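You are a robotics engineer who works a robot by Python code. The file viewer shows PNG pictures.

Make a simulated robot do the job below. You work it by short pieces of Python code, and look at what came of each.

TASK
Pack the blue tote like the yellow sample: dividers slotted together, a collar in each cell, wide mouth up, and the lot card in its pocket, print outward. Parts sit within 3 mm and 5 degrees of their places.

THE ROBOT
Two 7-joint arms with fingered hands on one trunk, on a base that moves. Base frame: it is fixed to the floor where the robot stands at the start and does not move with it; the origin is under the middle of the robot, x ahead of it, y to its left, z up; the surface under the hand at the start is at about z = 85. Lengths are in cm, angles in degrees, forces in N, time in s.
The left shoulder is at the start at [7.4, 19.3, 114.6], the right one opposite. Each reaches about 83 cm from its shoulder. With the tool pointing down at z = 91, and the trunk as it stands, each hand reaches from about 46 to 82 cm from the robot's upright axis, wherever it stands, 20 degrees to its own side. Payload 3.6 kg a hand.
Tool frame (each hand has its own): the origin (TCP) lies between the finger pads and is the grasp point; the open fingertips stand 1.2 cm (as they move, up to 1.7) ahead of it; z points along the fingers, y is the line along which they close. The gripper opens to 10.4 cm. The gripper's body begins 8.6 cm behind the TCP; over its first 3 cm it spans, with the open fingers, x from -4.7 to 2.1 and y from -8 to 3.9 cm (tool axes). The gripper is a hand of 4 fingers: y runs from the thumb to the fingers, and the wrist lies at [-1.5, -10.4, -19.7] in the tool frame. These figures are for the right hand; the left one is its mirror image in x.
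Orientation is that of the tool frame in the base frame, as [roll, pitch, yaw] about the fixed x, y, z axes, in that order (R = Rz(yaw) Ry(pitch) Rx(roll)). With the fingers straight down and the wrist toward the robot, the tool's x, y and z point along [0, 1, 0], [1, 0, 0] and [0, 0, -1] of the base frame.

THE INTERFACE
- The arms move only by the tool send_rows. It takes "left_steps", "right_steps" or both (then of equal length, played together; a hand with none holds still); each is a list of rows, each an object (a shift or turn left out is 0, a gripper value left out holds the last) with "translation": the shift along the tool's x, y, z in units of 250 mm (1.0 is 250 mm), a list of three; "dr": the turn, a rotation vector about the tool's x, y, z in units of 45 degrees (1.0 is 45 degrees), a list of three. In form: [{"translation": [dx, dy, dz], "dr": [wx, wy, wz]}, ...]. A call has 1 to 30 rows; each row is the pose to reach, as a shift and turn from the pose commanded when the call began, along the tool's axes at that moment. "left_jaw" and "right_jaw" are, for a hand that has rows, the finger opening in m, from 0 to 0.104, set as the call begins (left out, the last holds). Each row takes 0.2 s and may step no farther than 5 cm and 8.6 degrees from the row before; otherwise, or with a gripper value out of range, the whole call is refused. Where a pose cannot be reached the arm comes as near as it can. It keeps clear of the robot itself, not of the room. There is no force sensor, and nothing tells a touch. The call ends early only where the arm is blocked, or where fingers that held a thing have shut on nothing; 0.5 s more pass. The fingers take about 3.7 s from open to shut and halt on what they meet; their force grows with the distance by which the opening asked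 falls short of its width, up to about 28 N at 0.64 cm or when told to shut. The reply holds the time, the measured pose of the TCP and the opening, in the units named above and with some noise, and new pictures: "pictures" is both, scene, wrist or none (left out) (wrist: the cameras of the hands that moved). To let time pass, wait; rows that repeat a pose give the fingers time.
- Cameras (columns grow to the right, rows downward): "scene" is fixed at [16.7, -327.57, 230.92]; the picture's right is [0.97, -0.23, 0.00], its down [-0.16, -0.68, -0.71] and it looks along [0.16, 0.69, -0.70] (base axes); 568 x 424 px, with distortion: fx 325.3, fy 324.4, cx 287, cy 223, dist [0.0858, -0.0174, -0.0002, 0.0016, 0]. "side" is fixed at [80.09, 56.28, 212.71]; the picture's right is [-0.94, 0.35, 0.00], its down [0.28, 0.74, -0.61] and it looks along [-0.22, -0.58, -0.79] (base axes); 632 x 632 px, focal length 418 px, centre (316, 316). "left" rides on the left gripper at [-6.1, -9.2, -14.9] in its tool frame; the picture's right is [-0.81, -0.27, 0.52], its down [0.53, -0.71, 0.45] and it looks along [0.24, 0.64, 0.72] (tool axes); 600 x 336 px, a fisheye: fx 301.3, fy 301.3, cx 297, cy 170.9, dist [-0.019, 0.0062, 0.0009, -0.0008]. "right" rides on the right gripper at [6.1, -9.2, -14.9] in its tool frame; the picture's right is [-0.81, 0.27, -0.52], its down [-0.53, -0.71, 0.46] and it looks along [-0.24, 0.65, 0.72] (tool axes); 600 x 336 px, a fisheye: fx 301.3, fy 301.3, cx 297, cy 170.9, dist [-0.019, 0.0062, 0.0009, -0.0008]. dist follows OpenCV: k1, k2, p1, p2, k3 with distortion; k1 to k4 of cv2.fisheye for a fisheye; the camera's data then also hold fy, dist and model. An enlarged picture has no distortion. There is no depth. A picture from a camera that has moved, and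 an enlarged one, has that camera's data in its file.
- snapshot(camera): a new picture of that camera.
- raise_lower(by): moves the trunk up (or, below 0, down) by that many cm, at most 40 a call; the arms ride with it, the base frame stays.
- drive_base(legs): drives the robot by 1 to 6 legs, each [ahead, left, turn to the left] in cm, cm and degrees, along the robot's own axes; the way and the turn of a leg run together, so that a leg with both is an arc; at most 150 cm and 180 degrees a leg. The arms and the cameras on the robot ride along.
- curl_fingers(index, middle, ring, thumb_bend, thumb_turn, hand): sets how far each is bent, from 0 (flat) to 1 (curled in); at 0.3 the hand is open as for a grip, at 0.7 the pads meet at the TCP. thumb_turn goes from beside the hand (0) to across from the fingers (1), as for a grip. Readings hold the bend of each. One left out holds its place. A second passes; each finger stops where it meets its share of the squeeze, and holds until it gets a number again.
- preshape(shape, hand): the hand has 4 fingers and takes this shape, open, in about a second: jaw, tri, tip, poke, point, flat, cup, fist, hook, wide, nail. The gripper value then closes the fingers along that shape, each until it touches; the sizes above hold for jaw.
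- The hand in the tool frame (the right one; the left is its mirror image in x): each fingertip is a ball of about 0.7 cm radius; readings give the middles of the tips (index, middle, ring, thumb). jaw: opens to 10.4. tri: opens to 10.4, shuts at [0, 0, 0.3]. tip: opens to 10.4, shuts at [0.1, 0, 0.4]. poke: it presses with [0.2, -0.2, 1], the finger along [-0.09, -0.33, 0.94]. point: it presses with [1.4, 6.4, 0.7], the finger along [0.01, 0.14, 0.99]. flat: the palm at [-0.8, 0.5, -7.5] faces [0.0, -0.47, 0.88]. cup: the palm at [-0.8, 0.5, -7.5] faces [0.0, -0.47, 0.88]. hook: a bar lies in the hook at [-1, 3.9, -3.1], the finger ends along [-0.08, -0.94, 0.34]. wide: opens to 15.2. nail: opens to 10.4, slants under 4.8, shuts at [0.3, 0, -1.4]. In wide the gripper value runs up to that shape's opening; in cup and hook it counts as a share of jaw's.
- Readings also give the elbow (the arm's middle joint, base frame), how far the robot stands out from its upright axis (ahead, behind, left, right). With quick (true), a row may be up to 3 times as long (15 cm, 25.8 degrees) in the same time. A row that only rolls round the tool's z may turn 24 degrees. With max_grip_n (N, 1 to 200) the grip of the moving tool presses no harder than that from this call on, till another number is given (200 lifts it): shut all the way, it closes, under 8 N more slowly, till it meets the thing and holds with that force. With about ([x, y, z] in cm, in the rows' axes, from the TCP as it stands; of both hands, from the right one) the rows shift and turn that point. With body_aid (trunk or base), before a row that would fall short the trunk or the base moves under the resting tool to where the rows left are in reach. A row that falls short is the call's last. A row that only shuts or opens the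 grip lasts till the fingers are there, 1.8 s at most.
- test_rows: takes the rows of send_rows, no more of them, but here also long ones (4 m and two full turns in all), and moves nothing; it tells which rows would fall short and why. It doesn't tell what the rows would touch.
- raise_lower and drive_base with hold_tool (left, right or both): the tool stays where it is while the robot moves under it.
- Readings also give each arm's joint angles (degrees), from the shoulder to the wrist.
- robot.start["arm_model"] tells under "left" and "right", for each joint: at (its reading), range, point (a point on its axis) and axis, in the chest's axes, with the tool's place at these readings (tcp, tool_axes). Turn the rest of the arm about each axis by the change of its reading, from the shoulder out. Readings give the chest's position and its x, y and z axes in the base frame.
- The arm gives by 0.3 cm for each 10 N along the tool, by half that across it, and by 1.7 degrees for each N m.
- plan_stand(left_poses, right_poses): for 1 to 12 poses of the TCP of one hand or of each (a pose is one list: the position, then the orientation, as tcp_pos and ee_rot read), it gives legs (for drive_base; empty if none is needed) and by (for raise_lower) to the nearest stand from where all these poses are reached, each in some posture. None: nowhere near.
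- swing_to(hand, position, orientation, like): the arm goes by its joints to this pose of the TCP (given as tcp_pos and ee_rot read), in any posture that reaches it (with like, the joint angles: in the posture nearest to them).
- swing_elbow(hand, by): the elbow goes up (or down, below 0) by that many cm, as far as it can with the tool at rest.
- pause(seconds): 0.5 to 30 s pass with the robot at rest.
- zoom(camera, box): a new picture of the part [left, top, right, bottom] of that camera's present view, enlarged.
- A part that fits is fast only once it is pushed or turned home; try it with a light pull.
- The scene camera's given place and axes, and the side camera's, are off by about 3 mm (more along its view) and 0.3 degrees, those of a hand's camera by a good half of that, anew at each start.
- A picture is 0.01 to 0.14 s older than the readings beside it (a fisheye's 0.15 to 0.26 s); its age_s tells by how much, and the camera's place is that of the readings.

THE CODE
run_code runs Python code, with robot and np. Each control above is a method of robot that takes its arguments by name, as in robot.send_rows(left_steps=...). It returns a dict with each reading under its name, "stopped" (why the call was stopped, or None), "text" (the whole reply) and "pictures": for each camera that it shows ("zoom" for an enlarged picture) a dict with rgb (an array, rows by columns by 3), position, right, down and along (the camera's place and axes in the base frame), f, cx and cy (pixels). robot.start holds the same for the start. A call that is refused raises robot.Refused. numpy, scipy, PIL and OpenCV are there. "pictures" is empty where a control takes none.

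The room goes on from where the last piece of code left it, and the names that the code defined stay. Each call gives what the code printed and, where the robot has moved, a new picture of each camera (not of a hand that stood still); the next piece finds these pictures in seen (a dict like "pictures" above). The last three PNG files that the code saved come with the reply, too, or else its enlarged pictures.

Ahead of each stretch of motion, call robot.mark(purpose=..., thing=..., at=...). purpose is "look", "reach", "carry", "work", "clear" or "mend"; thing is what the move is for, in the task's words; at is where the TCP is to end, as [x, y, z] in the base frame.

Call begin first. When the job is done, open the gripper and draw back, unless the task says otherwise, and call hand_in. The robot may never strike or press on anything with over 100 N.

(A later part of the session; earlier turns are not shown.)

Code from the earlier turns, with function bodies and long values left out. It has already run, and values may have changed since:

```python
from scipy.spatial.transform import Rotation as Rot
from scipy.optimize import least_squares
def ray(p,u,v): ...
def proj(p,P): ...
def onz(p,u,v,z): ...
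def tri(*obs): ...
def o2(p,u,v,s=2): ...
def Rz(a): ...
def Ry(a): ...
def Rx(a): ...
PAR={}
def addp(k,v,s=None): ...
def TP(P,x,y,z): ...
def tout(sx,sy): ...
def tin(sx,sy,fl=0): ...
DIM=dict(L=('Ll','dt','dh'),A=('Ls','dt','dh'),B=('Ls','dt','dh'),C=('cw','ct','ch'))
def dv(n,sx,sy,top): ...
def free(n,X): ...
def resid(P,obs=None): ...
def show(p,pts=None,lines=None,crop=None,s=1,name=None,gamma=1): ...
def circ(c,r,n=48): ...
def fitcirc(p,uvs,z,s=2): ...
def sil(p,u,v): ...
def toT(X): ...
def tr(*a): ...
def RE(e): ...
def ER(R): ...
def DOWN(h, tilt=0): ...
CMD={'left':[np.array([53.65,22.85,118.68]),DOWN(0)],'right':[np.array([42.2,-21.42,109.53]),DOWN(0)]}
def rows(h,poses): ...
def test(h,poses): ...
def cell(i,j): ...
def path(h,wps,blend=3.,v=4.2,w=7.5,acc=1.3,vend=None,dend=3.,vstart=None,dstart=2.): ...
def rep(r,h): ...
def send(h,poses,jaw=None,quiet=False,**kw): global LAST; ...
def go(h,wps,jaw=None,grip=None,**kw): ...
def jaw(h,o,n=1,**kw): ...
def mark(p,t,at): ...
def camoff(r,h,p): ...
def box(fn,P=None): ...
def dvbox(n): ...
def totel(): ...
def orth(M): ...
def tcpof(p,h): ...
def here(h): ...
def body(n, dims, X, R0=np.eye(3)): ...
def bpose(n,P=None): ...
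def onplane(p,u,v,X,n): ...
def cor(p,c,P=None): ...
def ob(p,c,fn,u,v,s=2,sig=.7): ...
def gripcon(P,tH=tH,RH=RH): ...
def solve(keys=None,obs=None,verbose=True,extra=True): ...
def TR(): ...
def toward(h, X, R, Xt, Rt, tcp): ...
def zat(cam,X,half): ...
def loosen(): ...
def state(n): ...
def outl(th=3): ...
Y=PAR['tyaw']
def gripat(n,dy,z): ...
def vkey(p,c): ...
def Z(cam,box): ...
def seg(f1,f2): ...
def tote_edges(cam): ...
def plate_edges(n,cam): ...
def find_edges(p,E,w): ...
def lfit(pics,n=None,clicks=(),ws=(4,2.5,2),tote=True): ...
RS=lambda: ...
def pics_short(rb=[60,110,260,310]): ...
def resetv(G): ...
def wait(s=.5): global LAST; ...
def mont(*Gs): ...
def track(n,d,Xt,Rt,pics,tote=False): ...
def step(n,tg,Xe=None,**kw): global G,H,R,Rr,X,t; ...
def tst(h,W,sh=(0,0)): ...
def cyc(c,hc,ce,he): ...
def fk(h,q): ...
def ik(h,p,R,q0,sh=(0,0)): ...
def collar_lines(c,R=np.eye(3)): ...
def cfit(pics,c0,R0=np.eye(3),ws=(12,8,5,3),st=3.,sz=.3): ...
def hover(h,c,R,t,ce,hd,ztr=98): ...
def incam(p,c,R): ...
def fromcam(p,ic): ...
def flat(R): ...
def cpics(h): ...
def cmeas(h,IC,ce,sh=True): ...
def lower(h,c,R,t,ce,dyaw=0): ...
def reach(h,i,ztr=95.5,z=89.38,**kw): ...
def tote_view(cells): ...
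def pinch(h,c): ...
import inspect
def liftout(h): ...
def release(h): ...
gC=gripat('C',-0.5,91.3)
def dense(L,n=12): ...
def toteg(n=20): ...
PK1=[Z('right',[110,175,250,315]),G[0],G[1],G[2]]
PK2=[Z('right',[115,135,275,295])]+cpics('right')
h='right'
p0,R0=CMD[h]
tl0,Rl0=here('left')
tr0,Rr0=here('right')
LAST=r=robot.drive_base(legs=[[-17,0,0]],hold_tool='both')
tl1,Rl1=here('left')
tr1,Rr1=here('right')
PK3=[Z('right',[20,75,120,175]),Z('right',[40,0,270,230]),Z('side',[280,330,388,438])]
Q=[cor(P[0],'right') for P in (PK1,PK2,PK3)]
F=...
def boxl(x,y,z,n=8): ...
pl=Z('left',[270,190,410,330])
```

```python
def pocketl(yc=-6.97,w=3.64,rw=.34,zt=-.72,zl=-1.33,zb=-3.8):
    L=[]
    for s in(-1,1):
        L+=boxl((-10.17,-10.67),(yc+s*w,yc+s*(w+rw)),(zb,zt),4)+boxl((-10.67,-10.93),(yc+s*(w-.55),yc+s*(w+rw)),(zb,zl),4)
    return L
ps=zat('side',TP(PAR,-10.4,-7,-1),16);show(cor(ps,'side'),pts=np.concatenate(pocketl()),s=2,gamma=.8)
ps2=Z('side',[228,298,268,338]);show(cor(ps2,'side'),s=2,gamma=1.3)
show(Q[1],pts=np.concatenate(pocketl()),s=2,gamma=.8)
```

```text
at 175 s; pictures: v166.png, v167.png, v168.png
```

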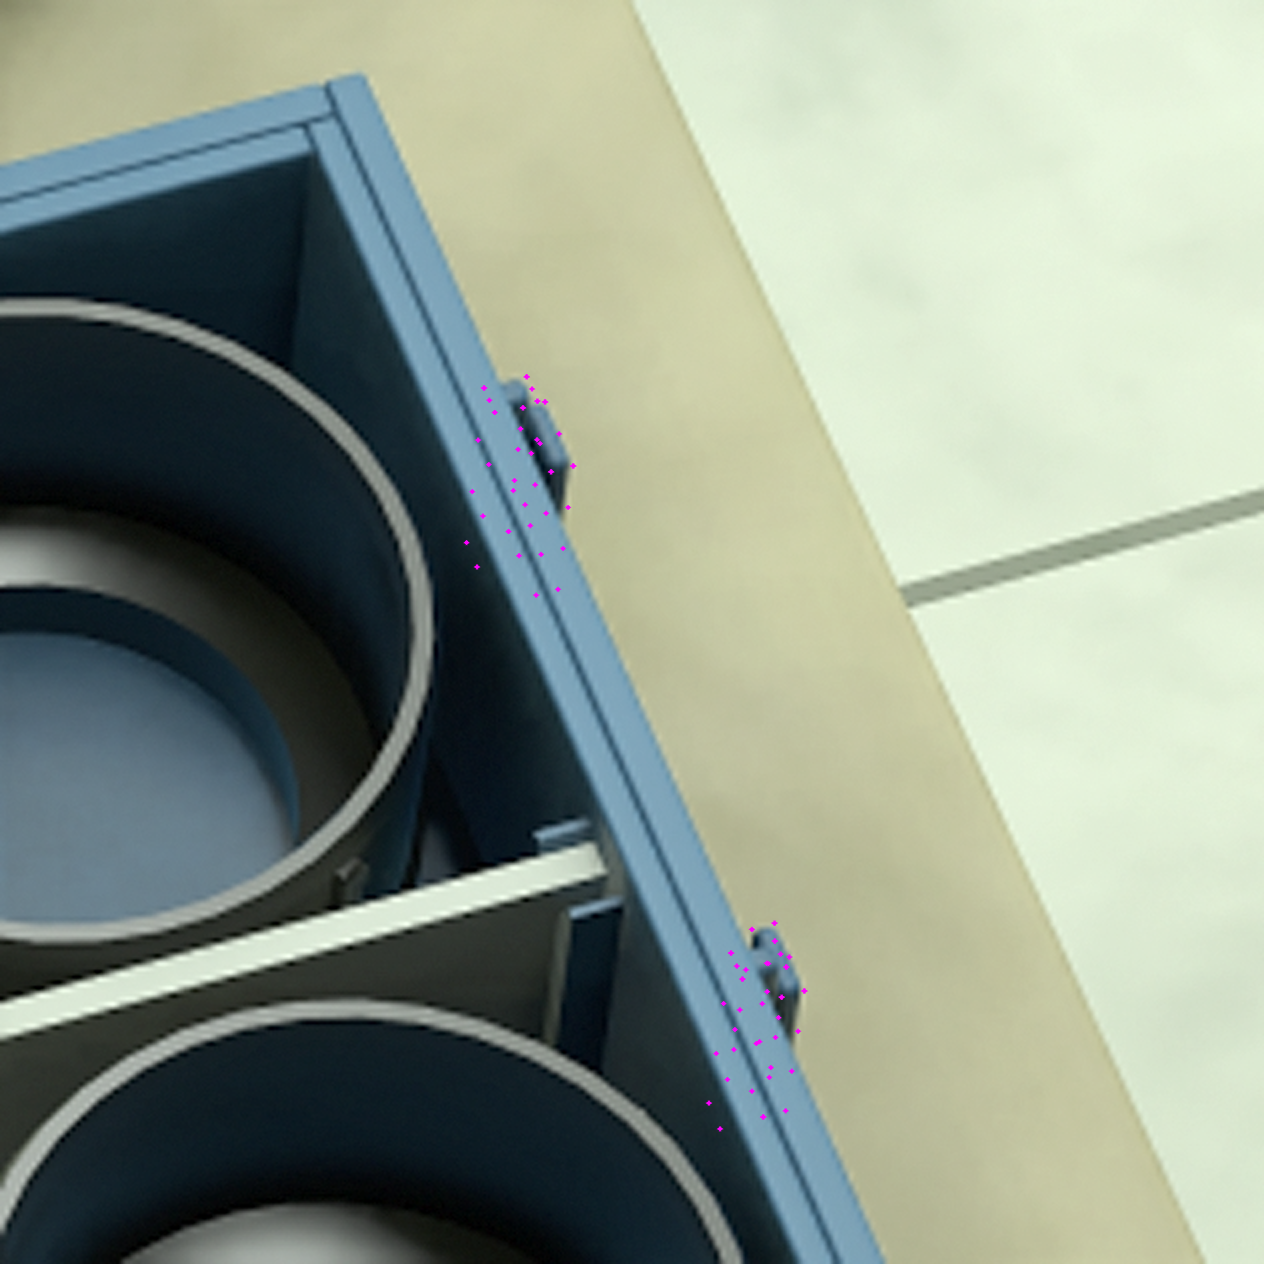

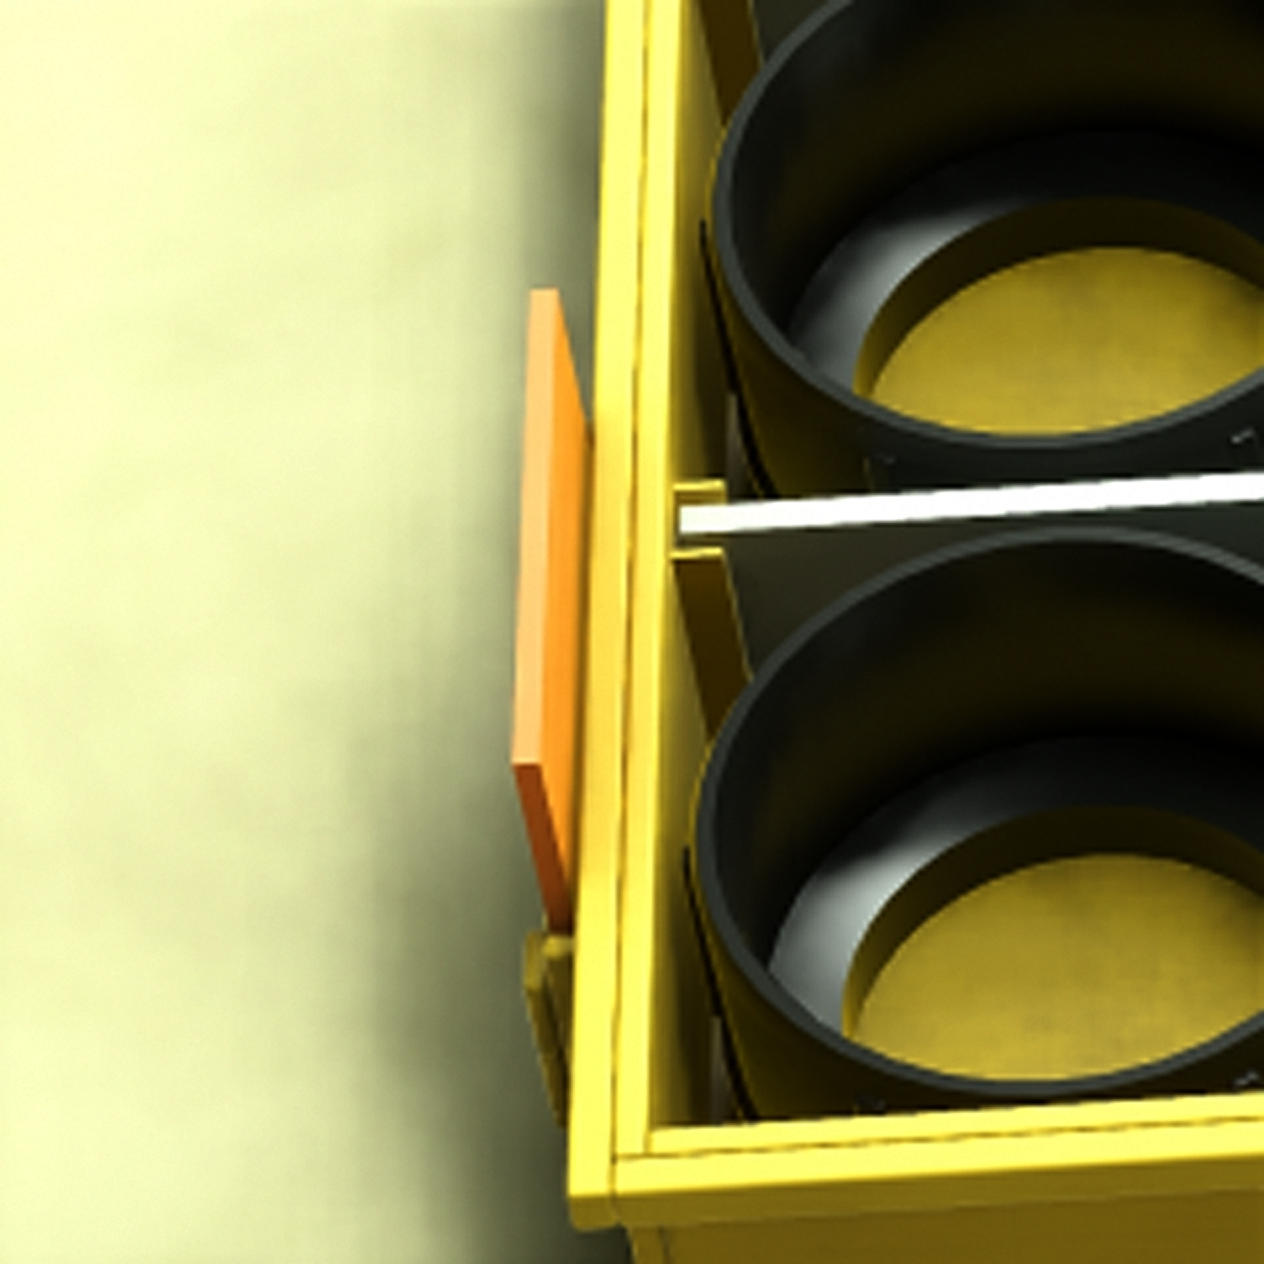

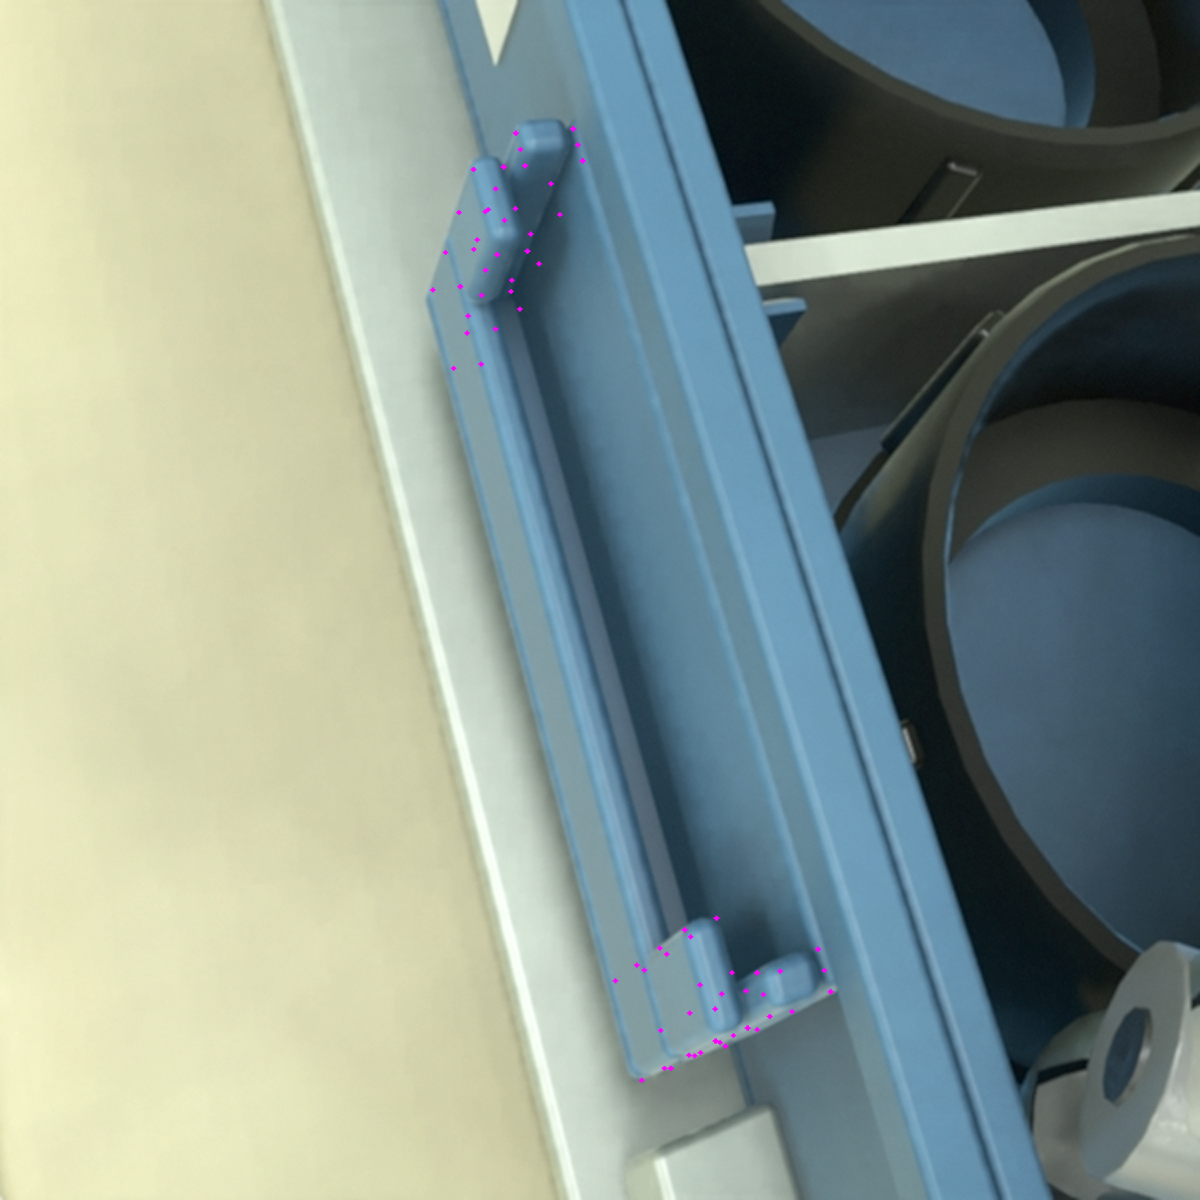

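```python
h='left'
CMD[h]=[CMD[h][0]+[0,.1,.1],DOWN(79.8-90)]
CMD['right']=[CMD['right'][0]+[.28,.15,0],CMD['right'][1]]
mark('reach','lot card',[46.03,29.45,91.15])
LAST=robot.preshape(shape='jaw',hand=h)
p0,R0=CMD[h];g=p0+[.25,.15,-6.45]
go(h,[(g,DOWN(Y-7))],jaw=2.2,grip=7,v=1.0,acc=.5)
t,Rr=here(h)
pl=Z('left',[230,150,410,330]);show(cor(pl,'left'),pts=np.array([dv('C',sx,sy,tp)(PAR) for sx in(-1,1) for sy in (-1,-.5,0,.5,1) for tp in (0,1)]),s=2,gamma=.7)
ps=zat('side',[45.8,29.9,90],25);show(cor(ps,'side'),pts=np.array([dv('C',sx,sy,tp)(PAR) for sx in(-1,1) for sy in (-1,-.5,0,.5,1) for tp in (0,1)]),s=1.5,gamma=.8)
```

```text
left t 178.0 stop None tcp [45.88, 29.42, 91.09] [-179.9, 0.0, 79.1] cmd [46.05 29.33 90.65] [180.     0.    79.32] open 2.24 
  tips [[-0.61, 1.84, 0.35], [1.16, 1.78, 0.42], [2.71, 1.83, 0.01], [-0.03, -1.91, 0.34]] q [89.1, 77.3, -57.3, 63.0, 102.1, -57.4, -32.9] chest [-1.05, -27.12, 115.59]
{"left joints allow a turn about the tool's z of": [30.0, -150.0]}
by camera [46.06 29.4  91.1 ] [-179.82    0.05   79.11] cmd [46.05 29.33 90.65] [180.     0.    79.32]
at 178 s; pictures: scene, left, side, v169.png, v170.png
```

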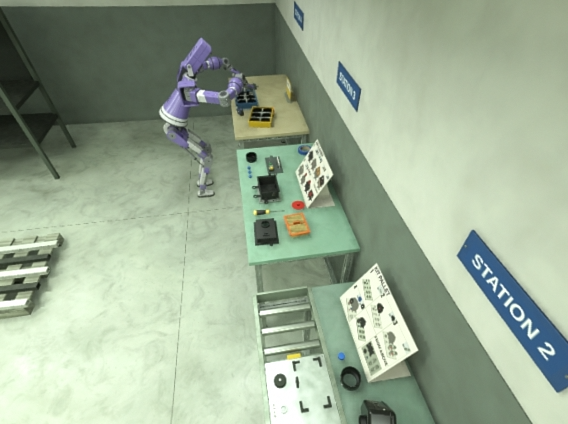

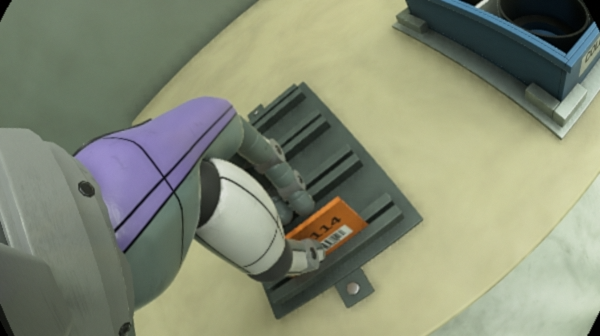

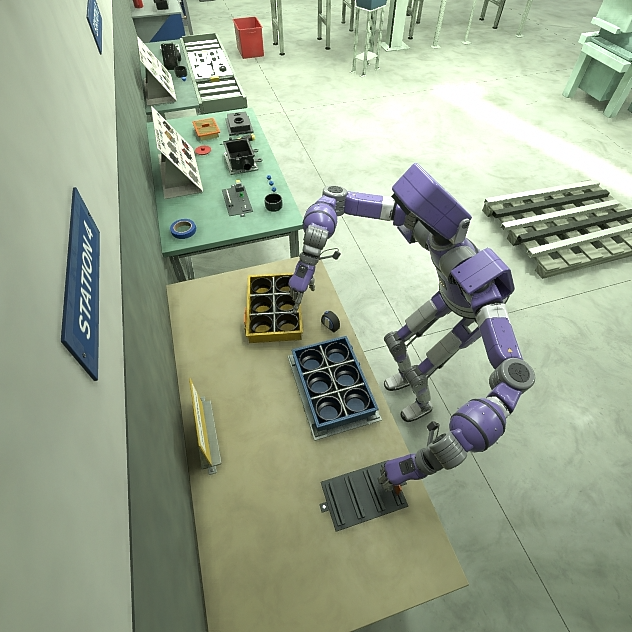

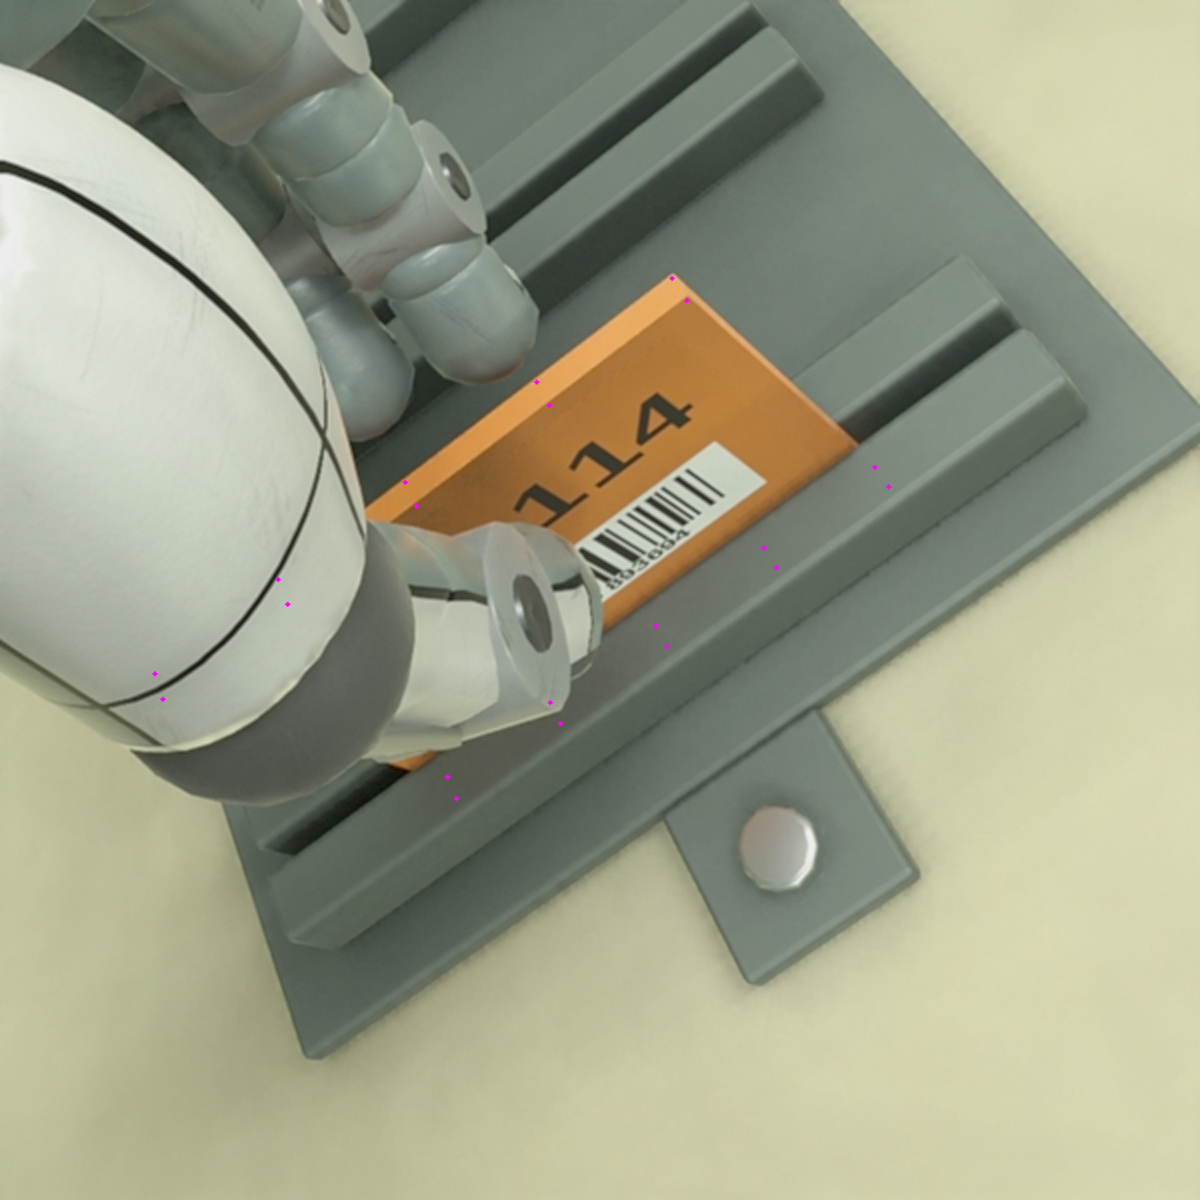

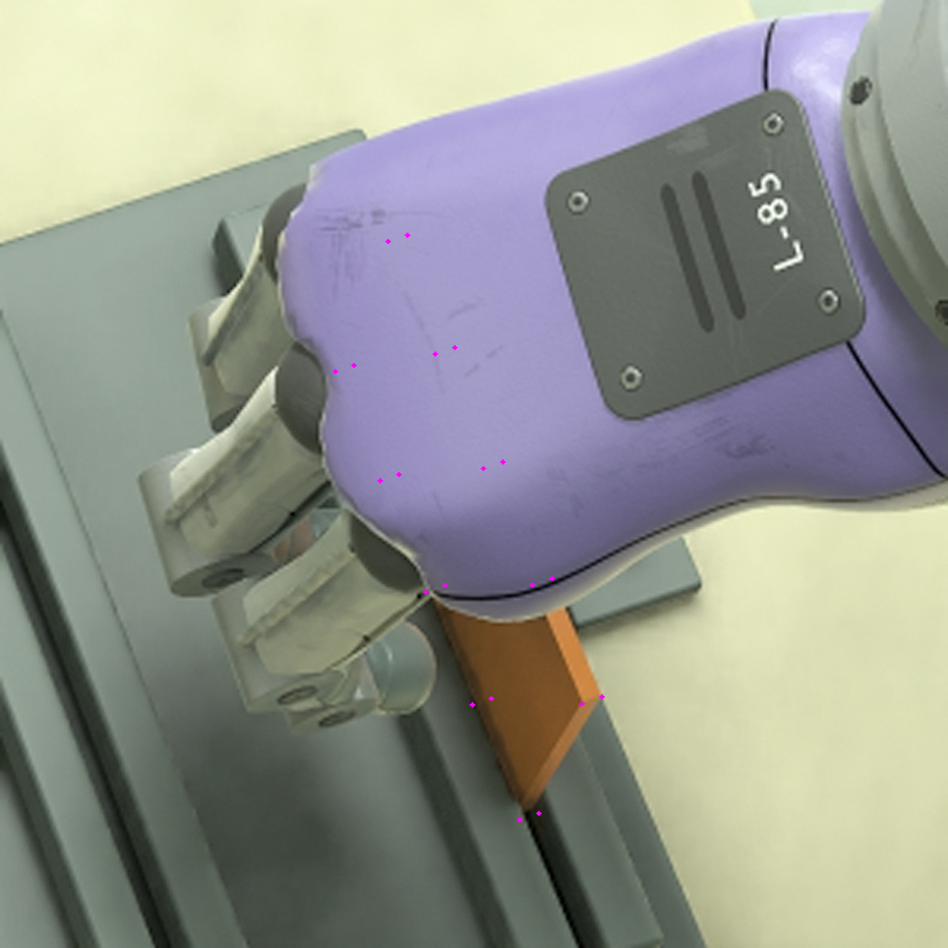

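```python
r=jaw(h,0,max_grip_n=7)
t,Rr=here(h)
CP=np.array([dv('C',sx,sy,tp)(PAR) for sx in(-1,1) for sy in (-1,-.5,0,.5,1) for tp in (0,1)])
pl=Z('left',[230,150,410,330]);show(cor(pl,'left'),pts=CP,s=1.5,gamma=.7)
ps=zat('side',[45.8,29.9,90],25);show(cor(ps,'side'),pts=CP,s=1.5,gamma=.8)
```

```text
left t 179.8 stop None tcp [45.88, 29.42, 91.12] [-179.9, -0.1, 79.1] cmd [46.05 29.33 90.65] [180.     0.    79.32] open 0.01 
  tips [[-0.53, 0.69, 0.46], [1.13, 0.58, 0.24], [2.79, 0.18, 0.12], [0.02, -0.79, 0.22]] q [89.2, 77.4, -57.3, 63.0, 102.1, -57.4, -32.8] chest [-1.05, -27.12, 115.59]
{"left joints allow a turn about the tool's z of": [30.0, -150.0]}
by camera [46.06 29.4  91.13] [-179.82    0.03   79.12] cmd [46.05 29.33 90.65] [180.     0.    79.32]
at 180 s; pictures: scene, left, side, v171.png, v172.png
```

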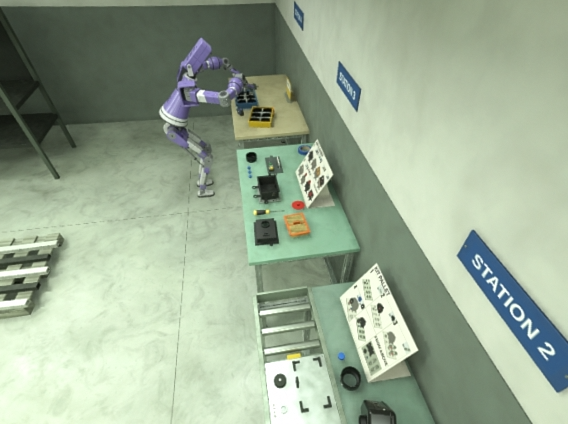

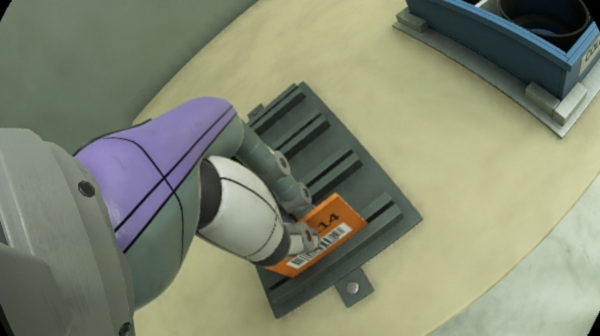

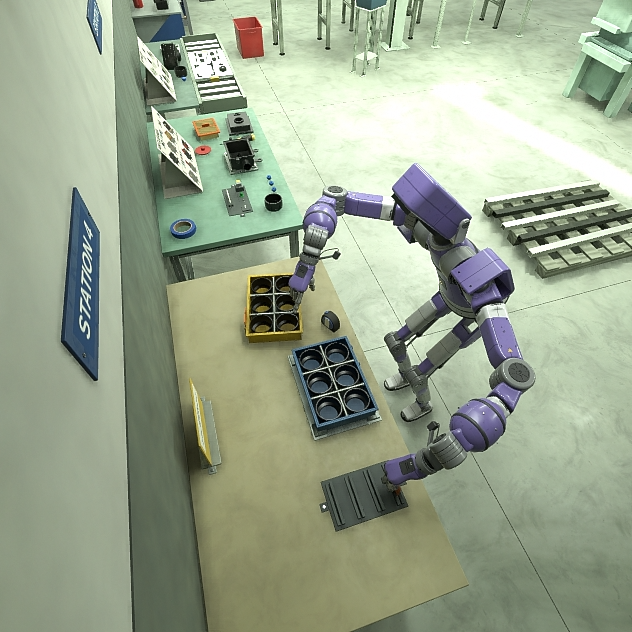

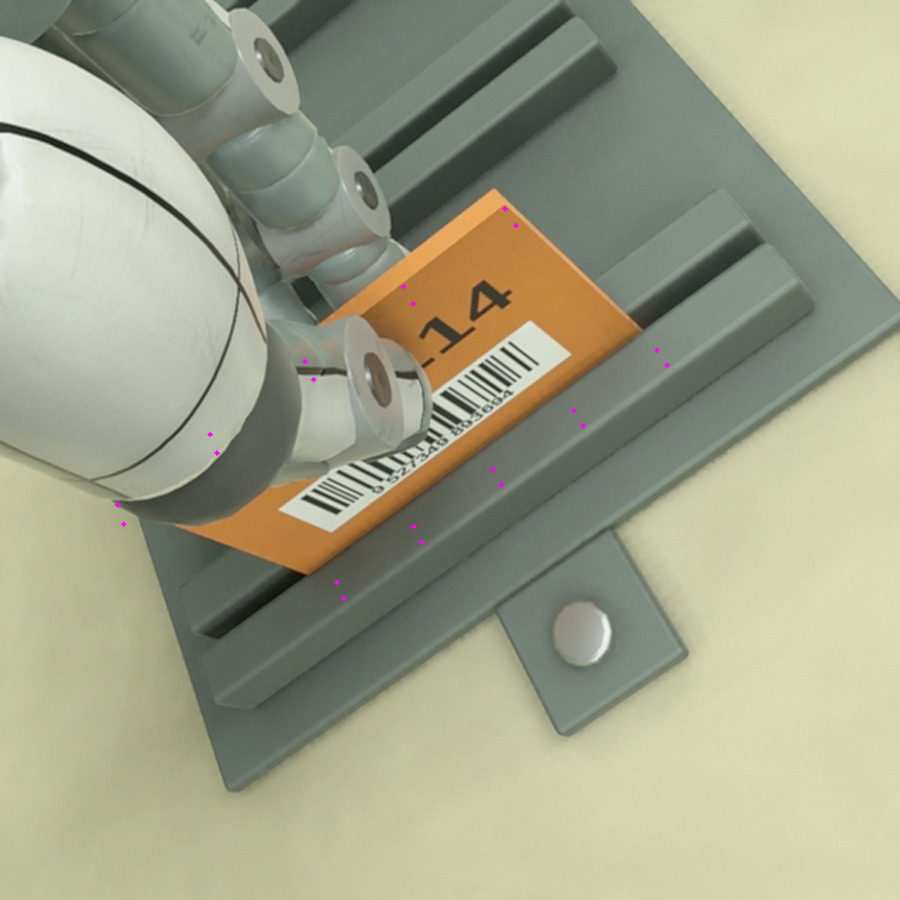

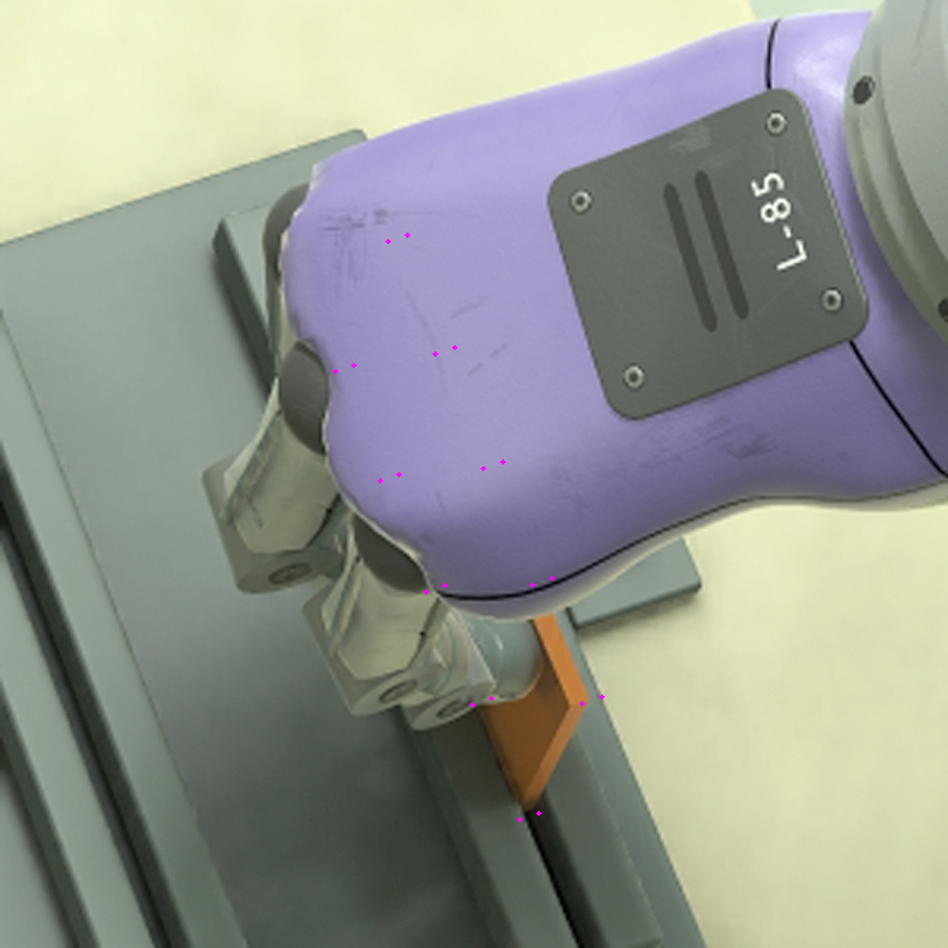

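```python
X=np.array([PAR['Cx']+.05,PAR['Cy'],PAR['rz']]);Rcd=Rz(PAR['Cyaw']);print(X,PAR['Cyaw'],PAR['Clean'])
Xt=TP(PAR,-10.45,-6.93,0.9)
p,Rn=toward(h,X,Rcd,Xt,TR(),t)
p0,R0=CMD[h]
W=[([*p0[:2],98.6],R0),([*p[:2],98.6],Rn),(p,Rn)]
s=tst(h,W+[(p-[0,0,5],Rn)]);print(s,p);assert 'every row' in s
mark('carry','lot card',p+[0,0,-4.2])
go(h,W,blend=[1.8,1.0],v=3.4,acc=.8,vstart=.7,dstart=2)
wait()
t,Rr=here(h)
def kpics(): return [Z('left',[235,150,415,330]),Z('left',[290,30,590,330]),Z('right',[10,25,140,155]),Z('right',[40,0,270,230]),zat('side',TP(PAR,-10.4,-7,1),20),Z('side',[280,330,388,438])]
K=kpics()
lfit(K,None,(),ws=(7,4,2.5))
H=body('K1',DIM['C'],Xt,TR())
for p_ in (K[0],K[2],K[4]): show(cor(p_,p_['cam']),pts=np.concatenate([[H(a,b,c_)(PAR) for a in(-1,1) for b in(-1,1) for c_ in (0,1)]]+toteg(30)+pocketl(-6.93)),s=2,gamma=.8)
```

```text
[45.84 29.89 85.45] -3.6046615704169582 0.18681285647054413
every row is in reach [ 39.36 -13.21  97.08]
left t 184.6 stop None tcp [39.34, -13.27, 97.4] [-179.9, -0.1, 79.1] cmd [ 39.36 -13.21  97.08] [180.     0.    79.29] open 0.01 
  tips [[-0.6, 0.65, 0.53], [1.13, 0.58, 0.24], [2.66, 0.24, -0.02], [-0.13, -0.75, 0.3]] q [100.4, 55.6, -62.7, 133.8, 57.1, -88.0, 60.6] chest [-1.04, -27.17, 115.67]
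{"left joints allow a turn about the tool's z of": [220.0, -110.0]}
by camera [ 39.34 -13.04  97.5 ] [-179.78   -0.02   79.14] cmd [ 39.36 -13.21  97.08] [180.     0.    79.29]
rms 0.8228980296367638 max 4.1975388191924585 11
rms 0.4977949387881105 max 4.148025552733298 9
rms 0.24636641152624497 max 2.140040793637054 10
40 edges; tote [50.01, -6.41, -3.66]
at 185 s; pictures: scene, left, side, v173.png, v174.png, v175.png
```

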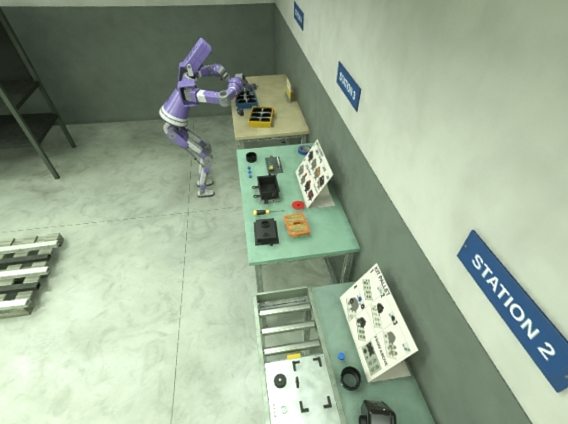

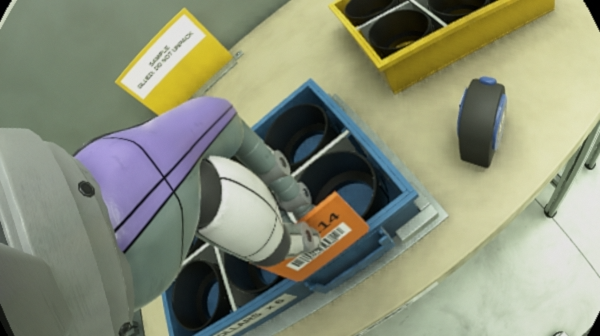

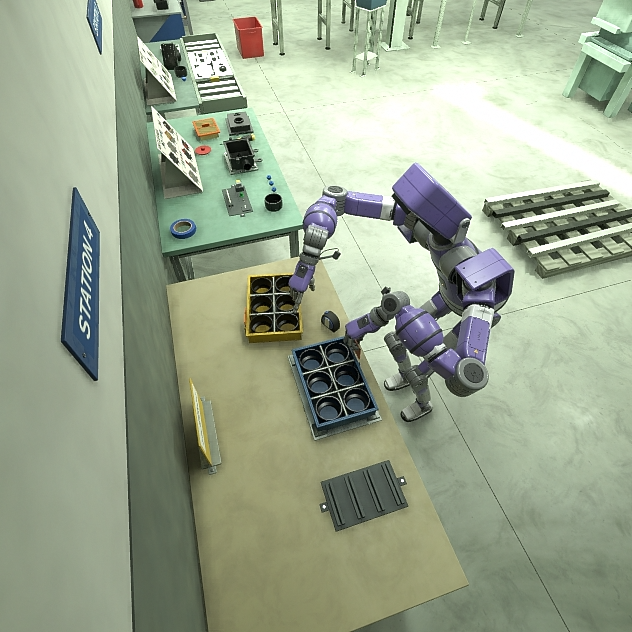

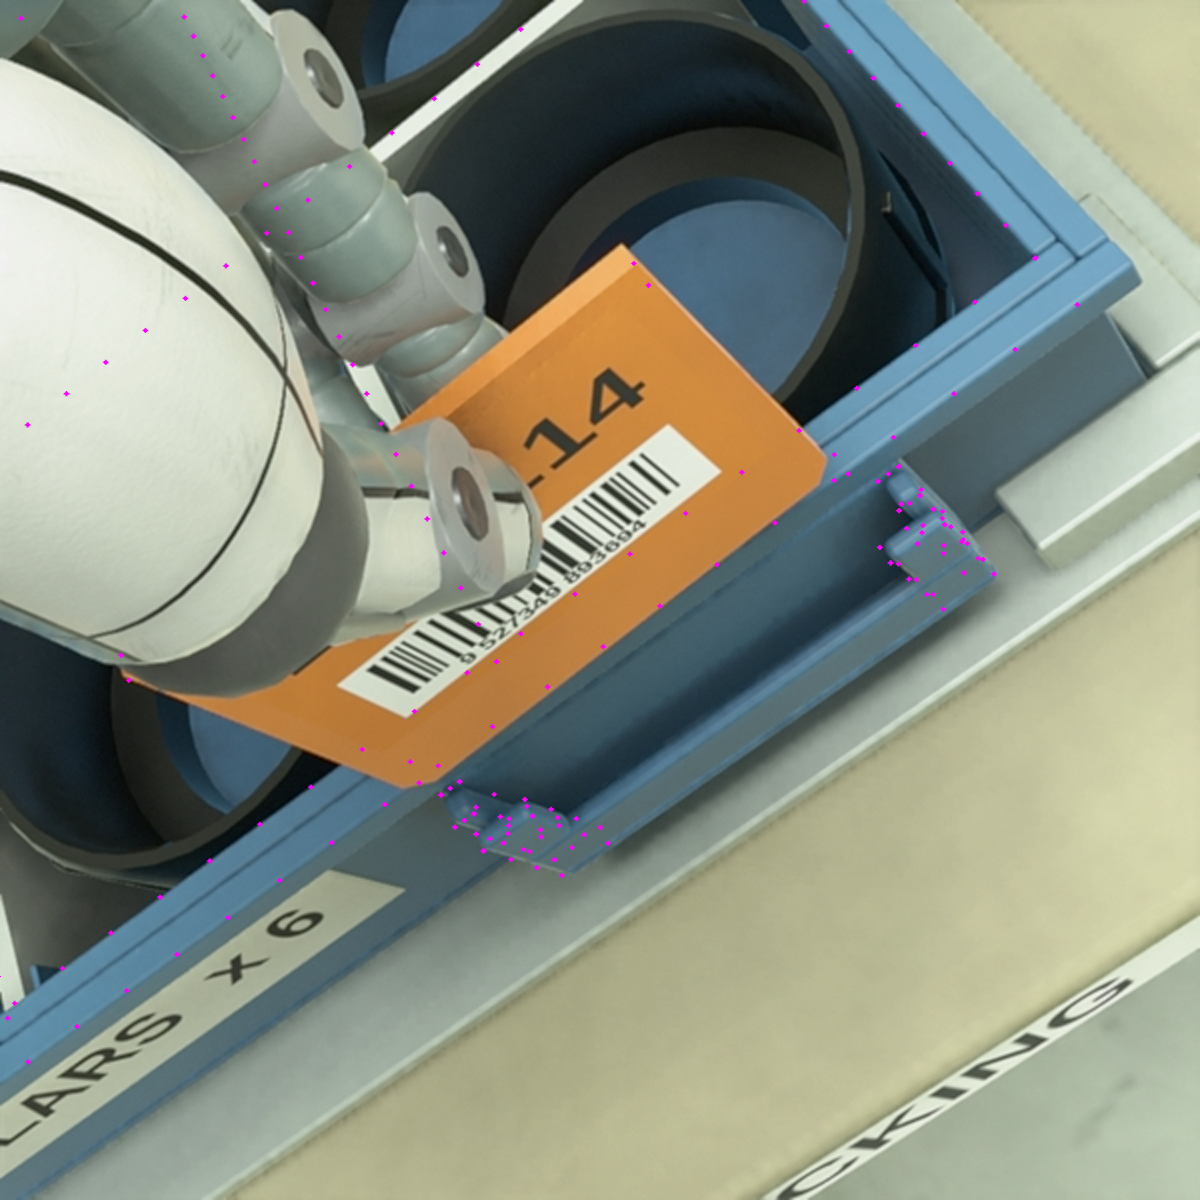

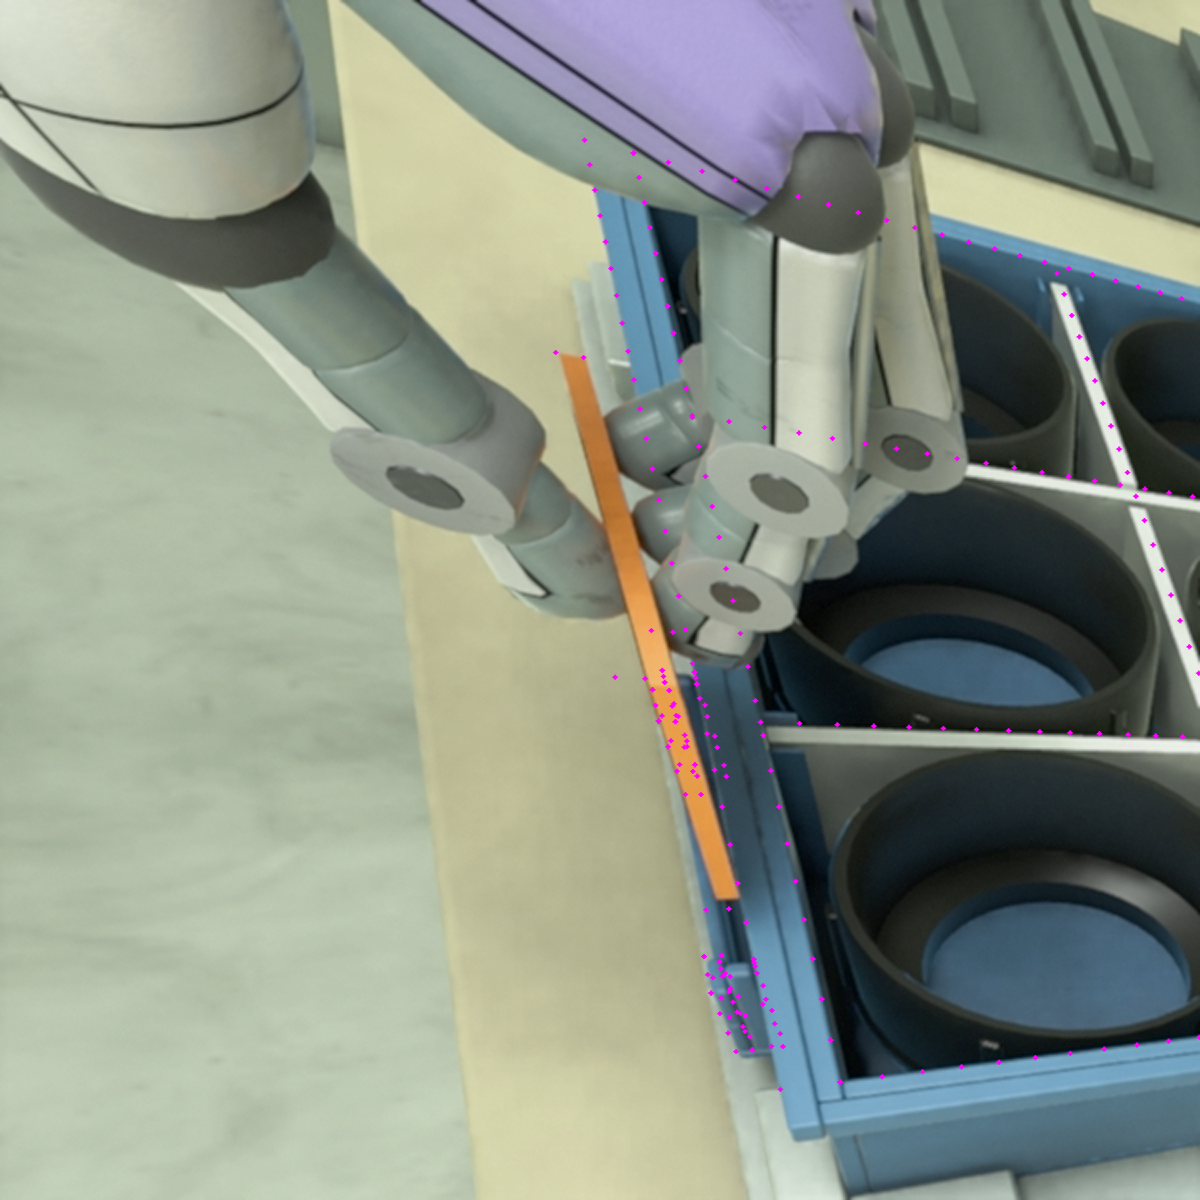

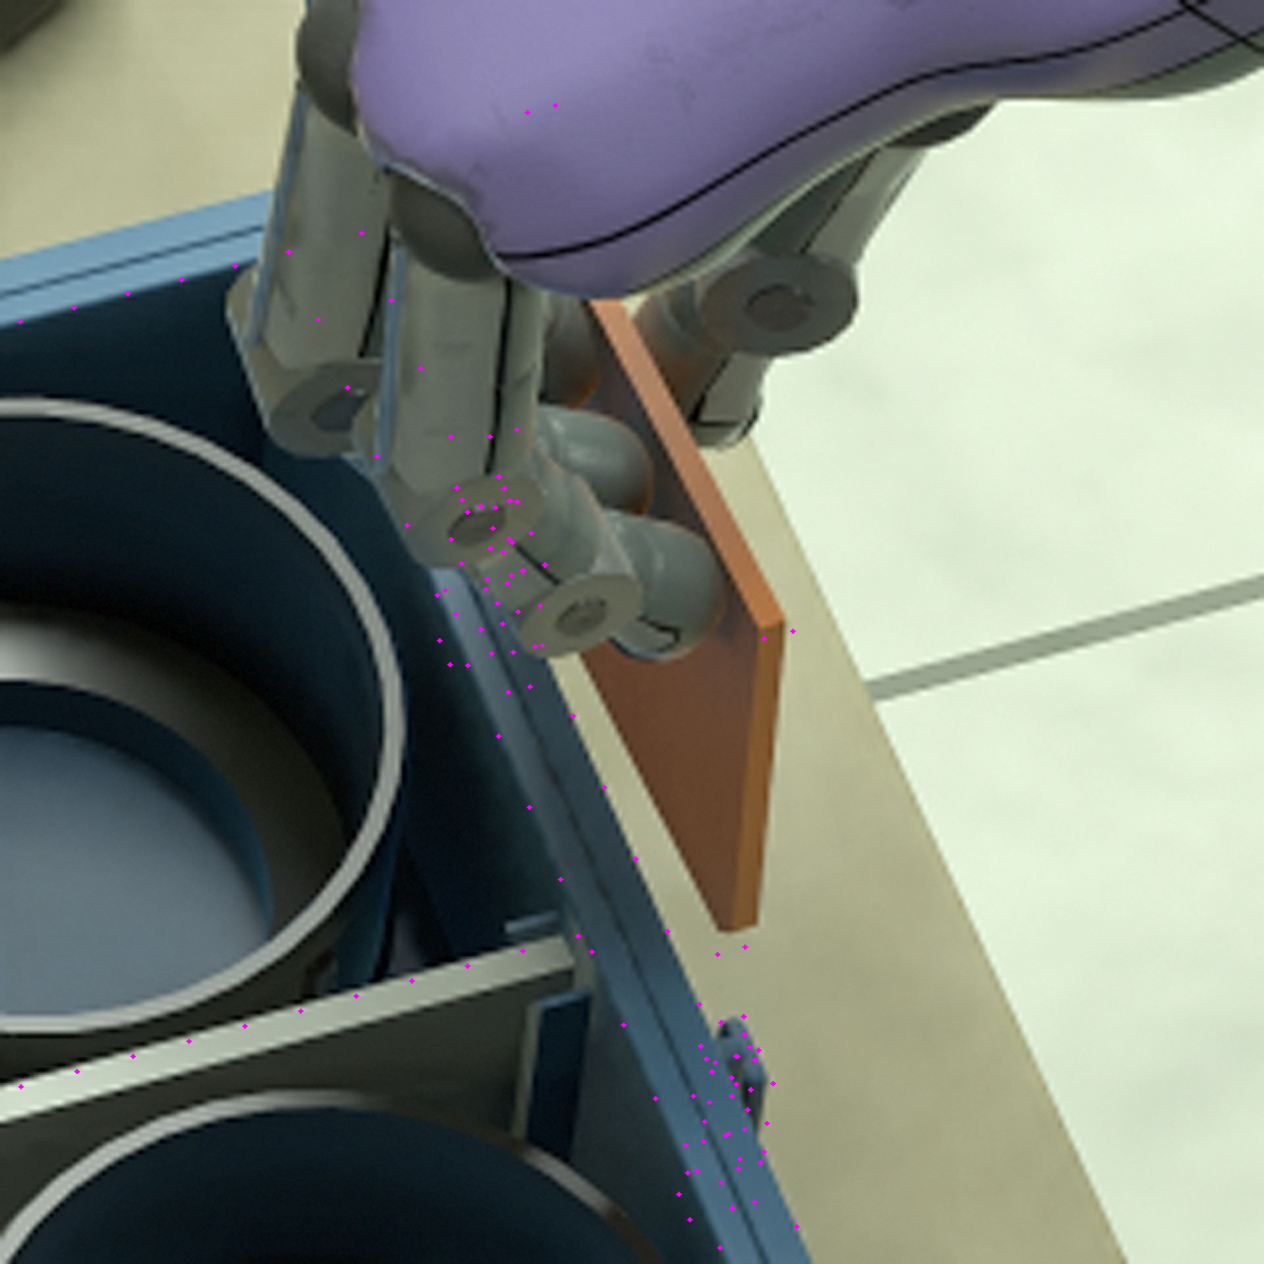

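```python
KD=[7.03,.26,6.12,.35]
def kpt(D,sx,sy,k):
    w,th,hh,ch=D
    return np.array([sx*th/2,sy*(w/2-(ch if k==0 else 0)),[0,ch,hh][k]])
def kfit(obs,X0,free=False):
    global KD
    O=[(cor(p,p['cam']),a,np.array(uv)/2) for p,a,uv in obs]
    def pose(x): return X0+x[:3],TR()@Rot.from_rotvec(x[3:6],degrees=True).as_matrix()
    def f(x):
        X,R=pose(x);D=np.array(KD)+x[6:]
        return np.concatenate([proj(q,(X+R@kpt(D,*a))[None])[0]-uv for q,a,uv in O]+[x[6:]/(.1 if free else .001),x[3:6]/5])
    r=least_squares(f,np.zeros(10)+1e-4,loss='soft_l1');X,R=pose(r.x)
    if free: KD=list(np.array(KD)+r.x[6:])
    print('bottom mid',toT(X),'rot',r.x[3:6],'top',toT(X+R@[0,0,KD[2]]),'dims',np.array(KD),'res',r.fun[:-7].round(1))
    return X,R
obs=[(K[0],(1,-1,2),(622,243)),(K[0],(-1,-1,2),(635,263)),(K[0],(-1,1,2),(121,674)),(K[0],(-1,-1,1),(826,459)),(K[0],(-1,-1,0),(820,485)),(K[0],(-1,1,1),(401,788)),(K[0],(-1,1,0),(437,781)),
(K[2],(-1,1,2),(558,353)),(K[2],(1,1,2),(581,357)),(K[2],(-1,-1,1),(716,898)),(K[2],(1,-1,1),(739,898)),
(K[4],(1,1,2),(761,627)),(K[4],(-1,1,2),(785,622)),(K[4],(1,1,1),(733,932)),(K[4],(-1,1,1),(757,925))]
X,R=kfit(obs,Xt,True)
ql=cor(K[0],'left');qs=cor(K[4],'side')
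F2={'railL':[(ql,462,808)],'railR':[(ql,902,487)],'lipL':[(ql,508,826)],'lipR':[(ql,915,535)],'botR':[(ql,997,572)]}
for k,v in F.items():
    Xp,e=tri(*[(q,u/2,w/2) for q,(u,w) in zip(Q,v)]+[(q,u/2,w/2) for q,u,w in F2[k]]*2);print(k,toT(Xp),e)
def kl(X,R): return np.array([X+R@kpt(KD,a,b,k) for a in(-1,1) for b in(-1,1) for k in range(3)])
pz=Z('left',[295,205,405,315]);show(cor(pz,'left'),pts=kl(X,R),s=2,gamma=.7)
```

```text
bottom mid [-10.42  -6.86   0.91] rot [1.05 1.49 2.51] top [-10.25  -6.97   7.04] dims [6.98 0.3  6.13 0.33] res [ 0.   0.1  0.5 -0.5  3.5 -1.4  0.7  0.1 -2.1 -0.7  2.2 -0.8 -0.1 -2.  -0.  -0.9  1.5 -0.7 -0.  -0.3 -0.9 -0.9  0.2  1.3  1.3 -0.4  0.5  1.   1.2  0.3]
railL [-10.42  -3.06  -0.83] [0.03 0.09 0.03 0.06 0.06]
railR [-10.41 -10.77  -0.76] [0.01 0.03 0.01 0.02 0.02]
lipL [-10.79  -3.39  -1.38] [0.03 0.08 0.03 0.04 0.04]
lipR [-10.77 -10.48  -1.39] [0.01 0.02 0.02 0.02 0.02]
botR [-10.87 -10.93  -4.01] [0.01 0.05 0.02 0.02 0.02]
at 185 s; pictures: v176.png
```

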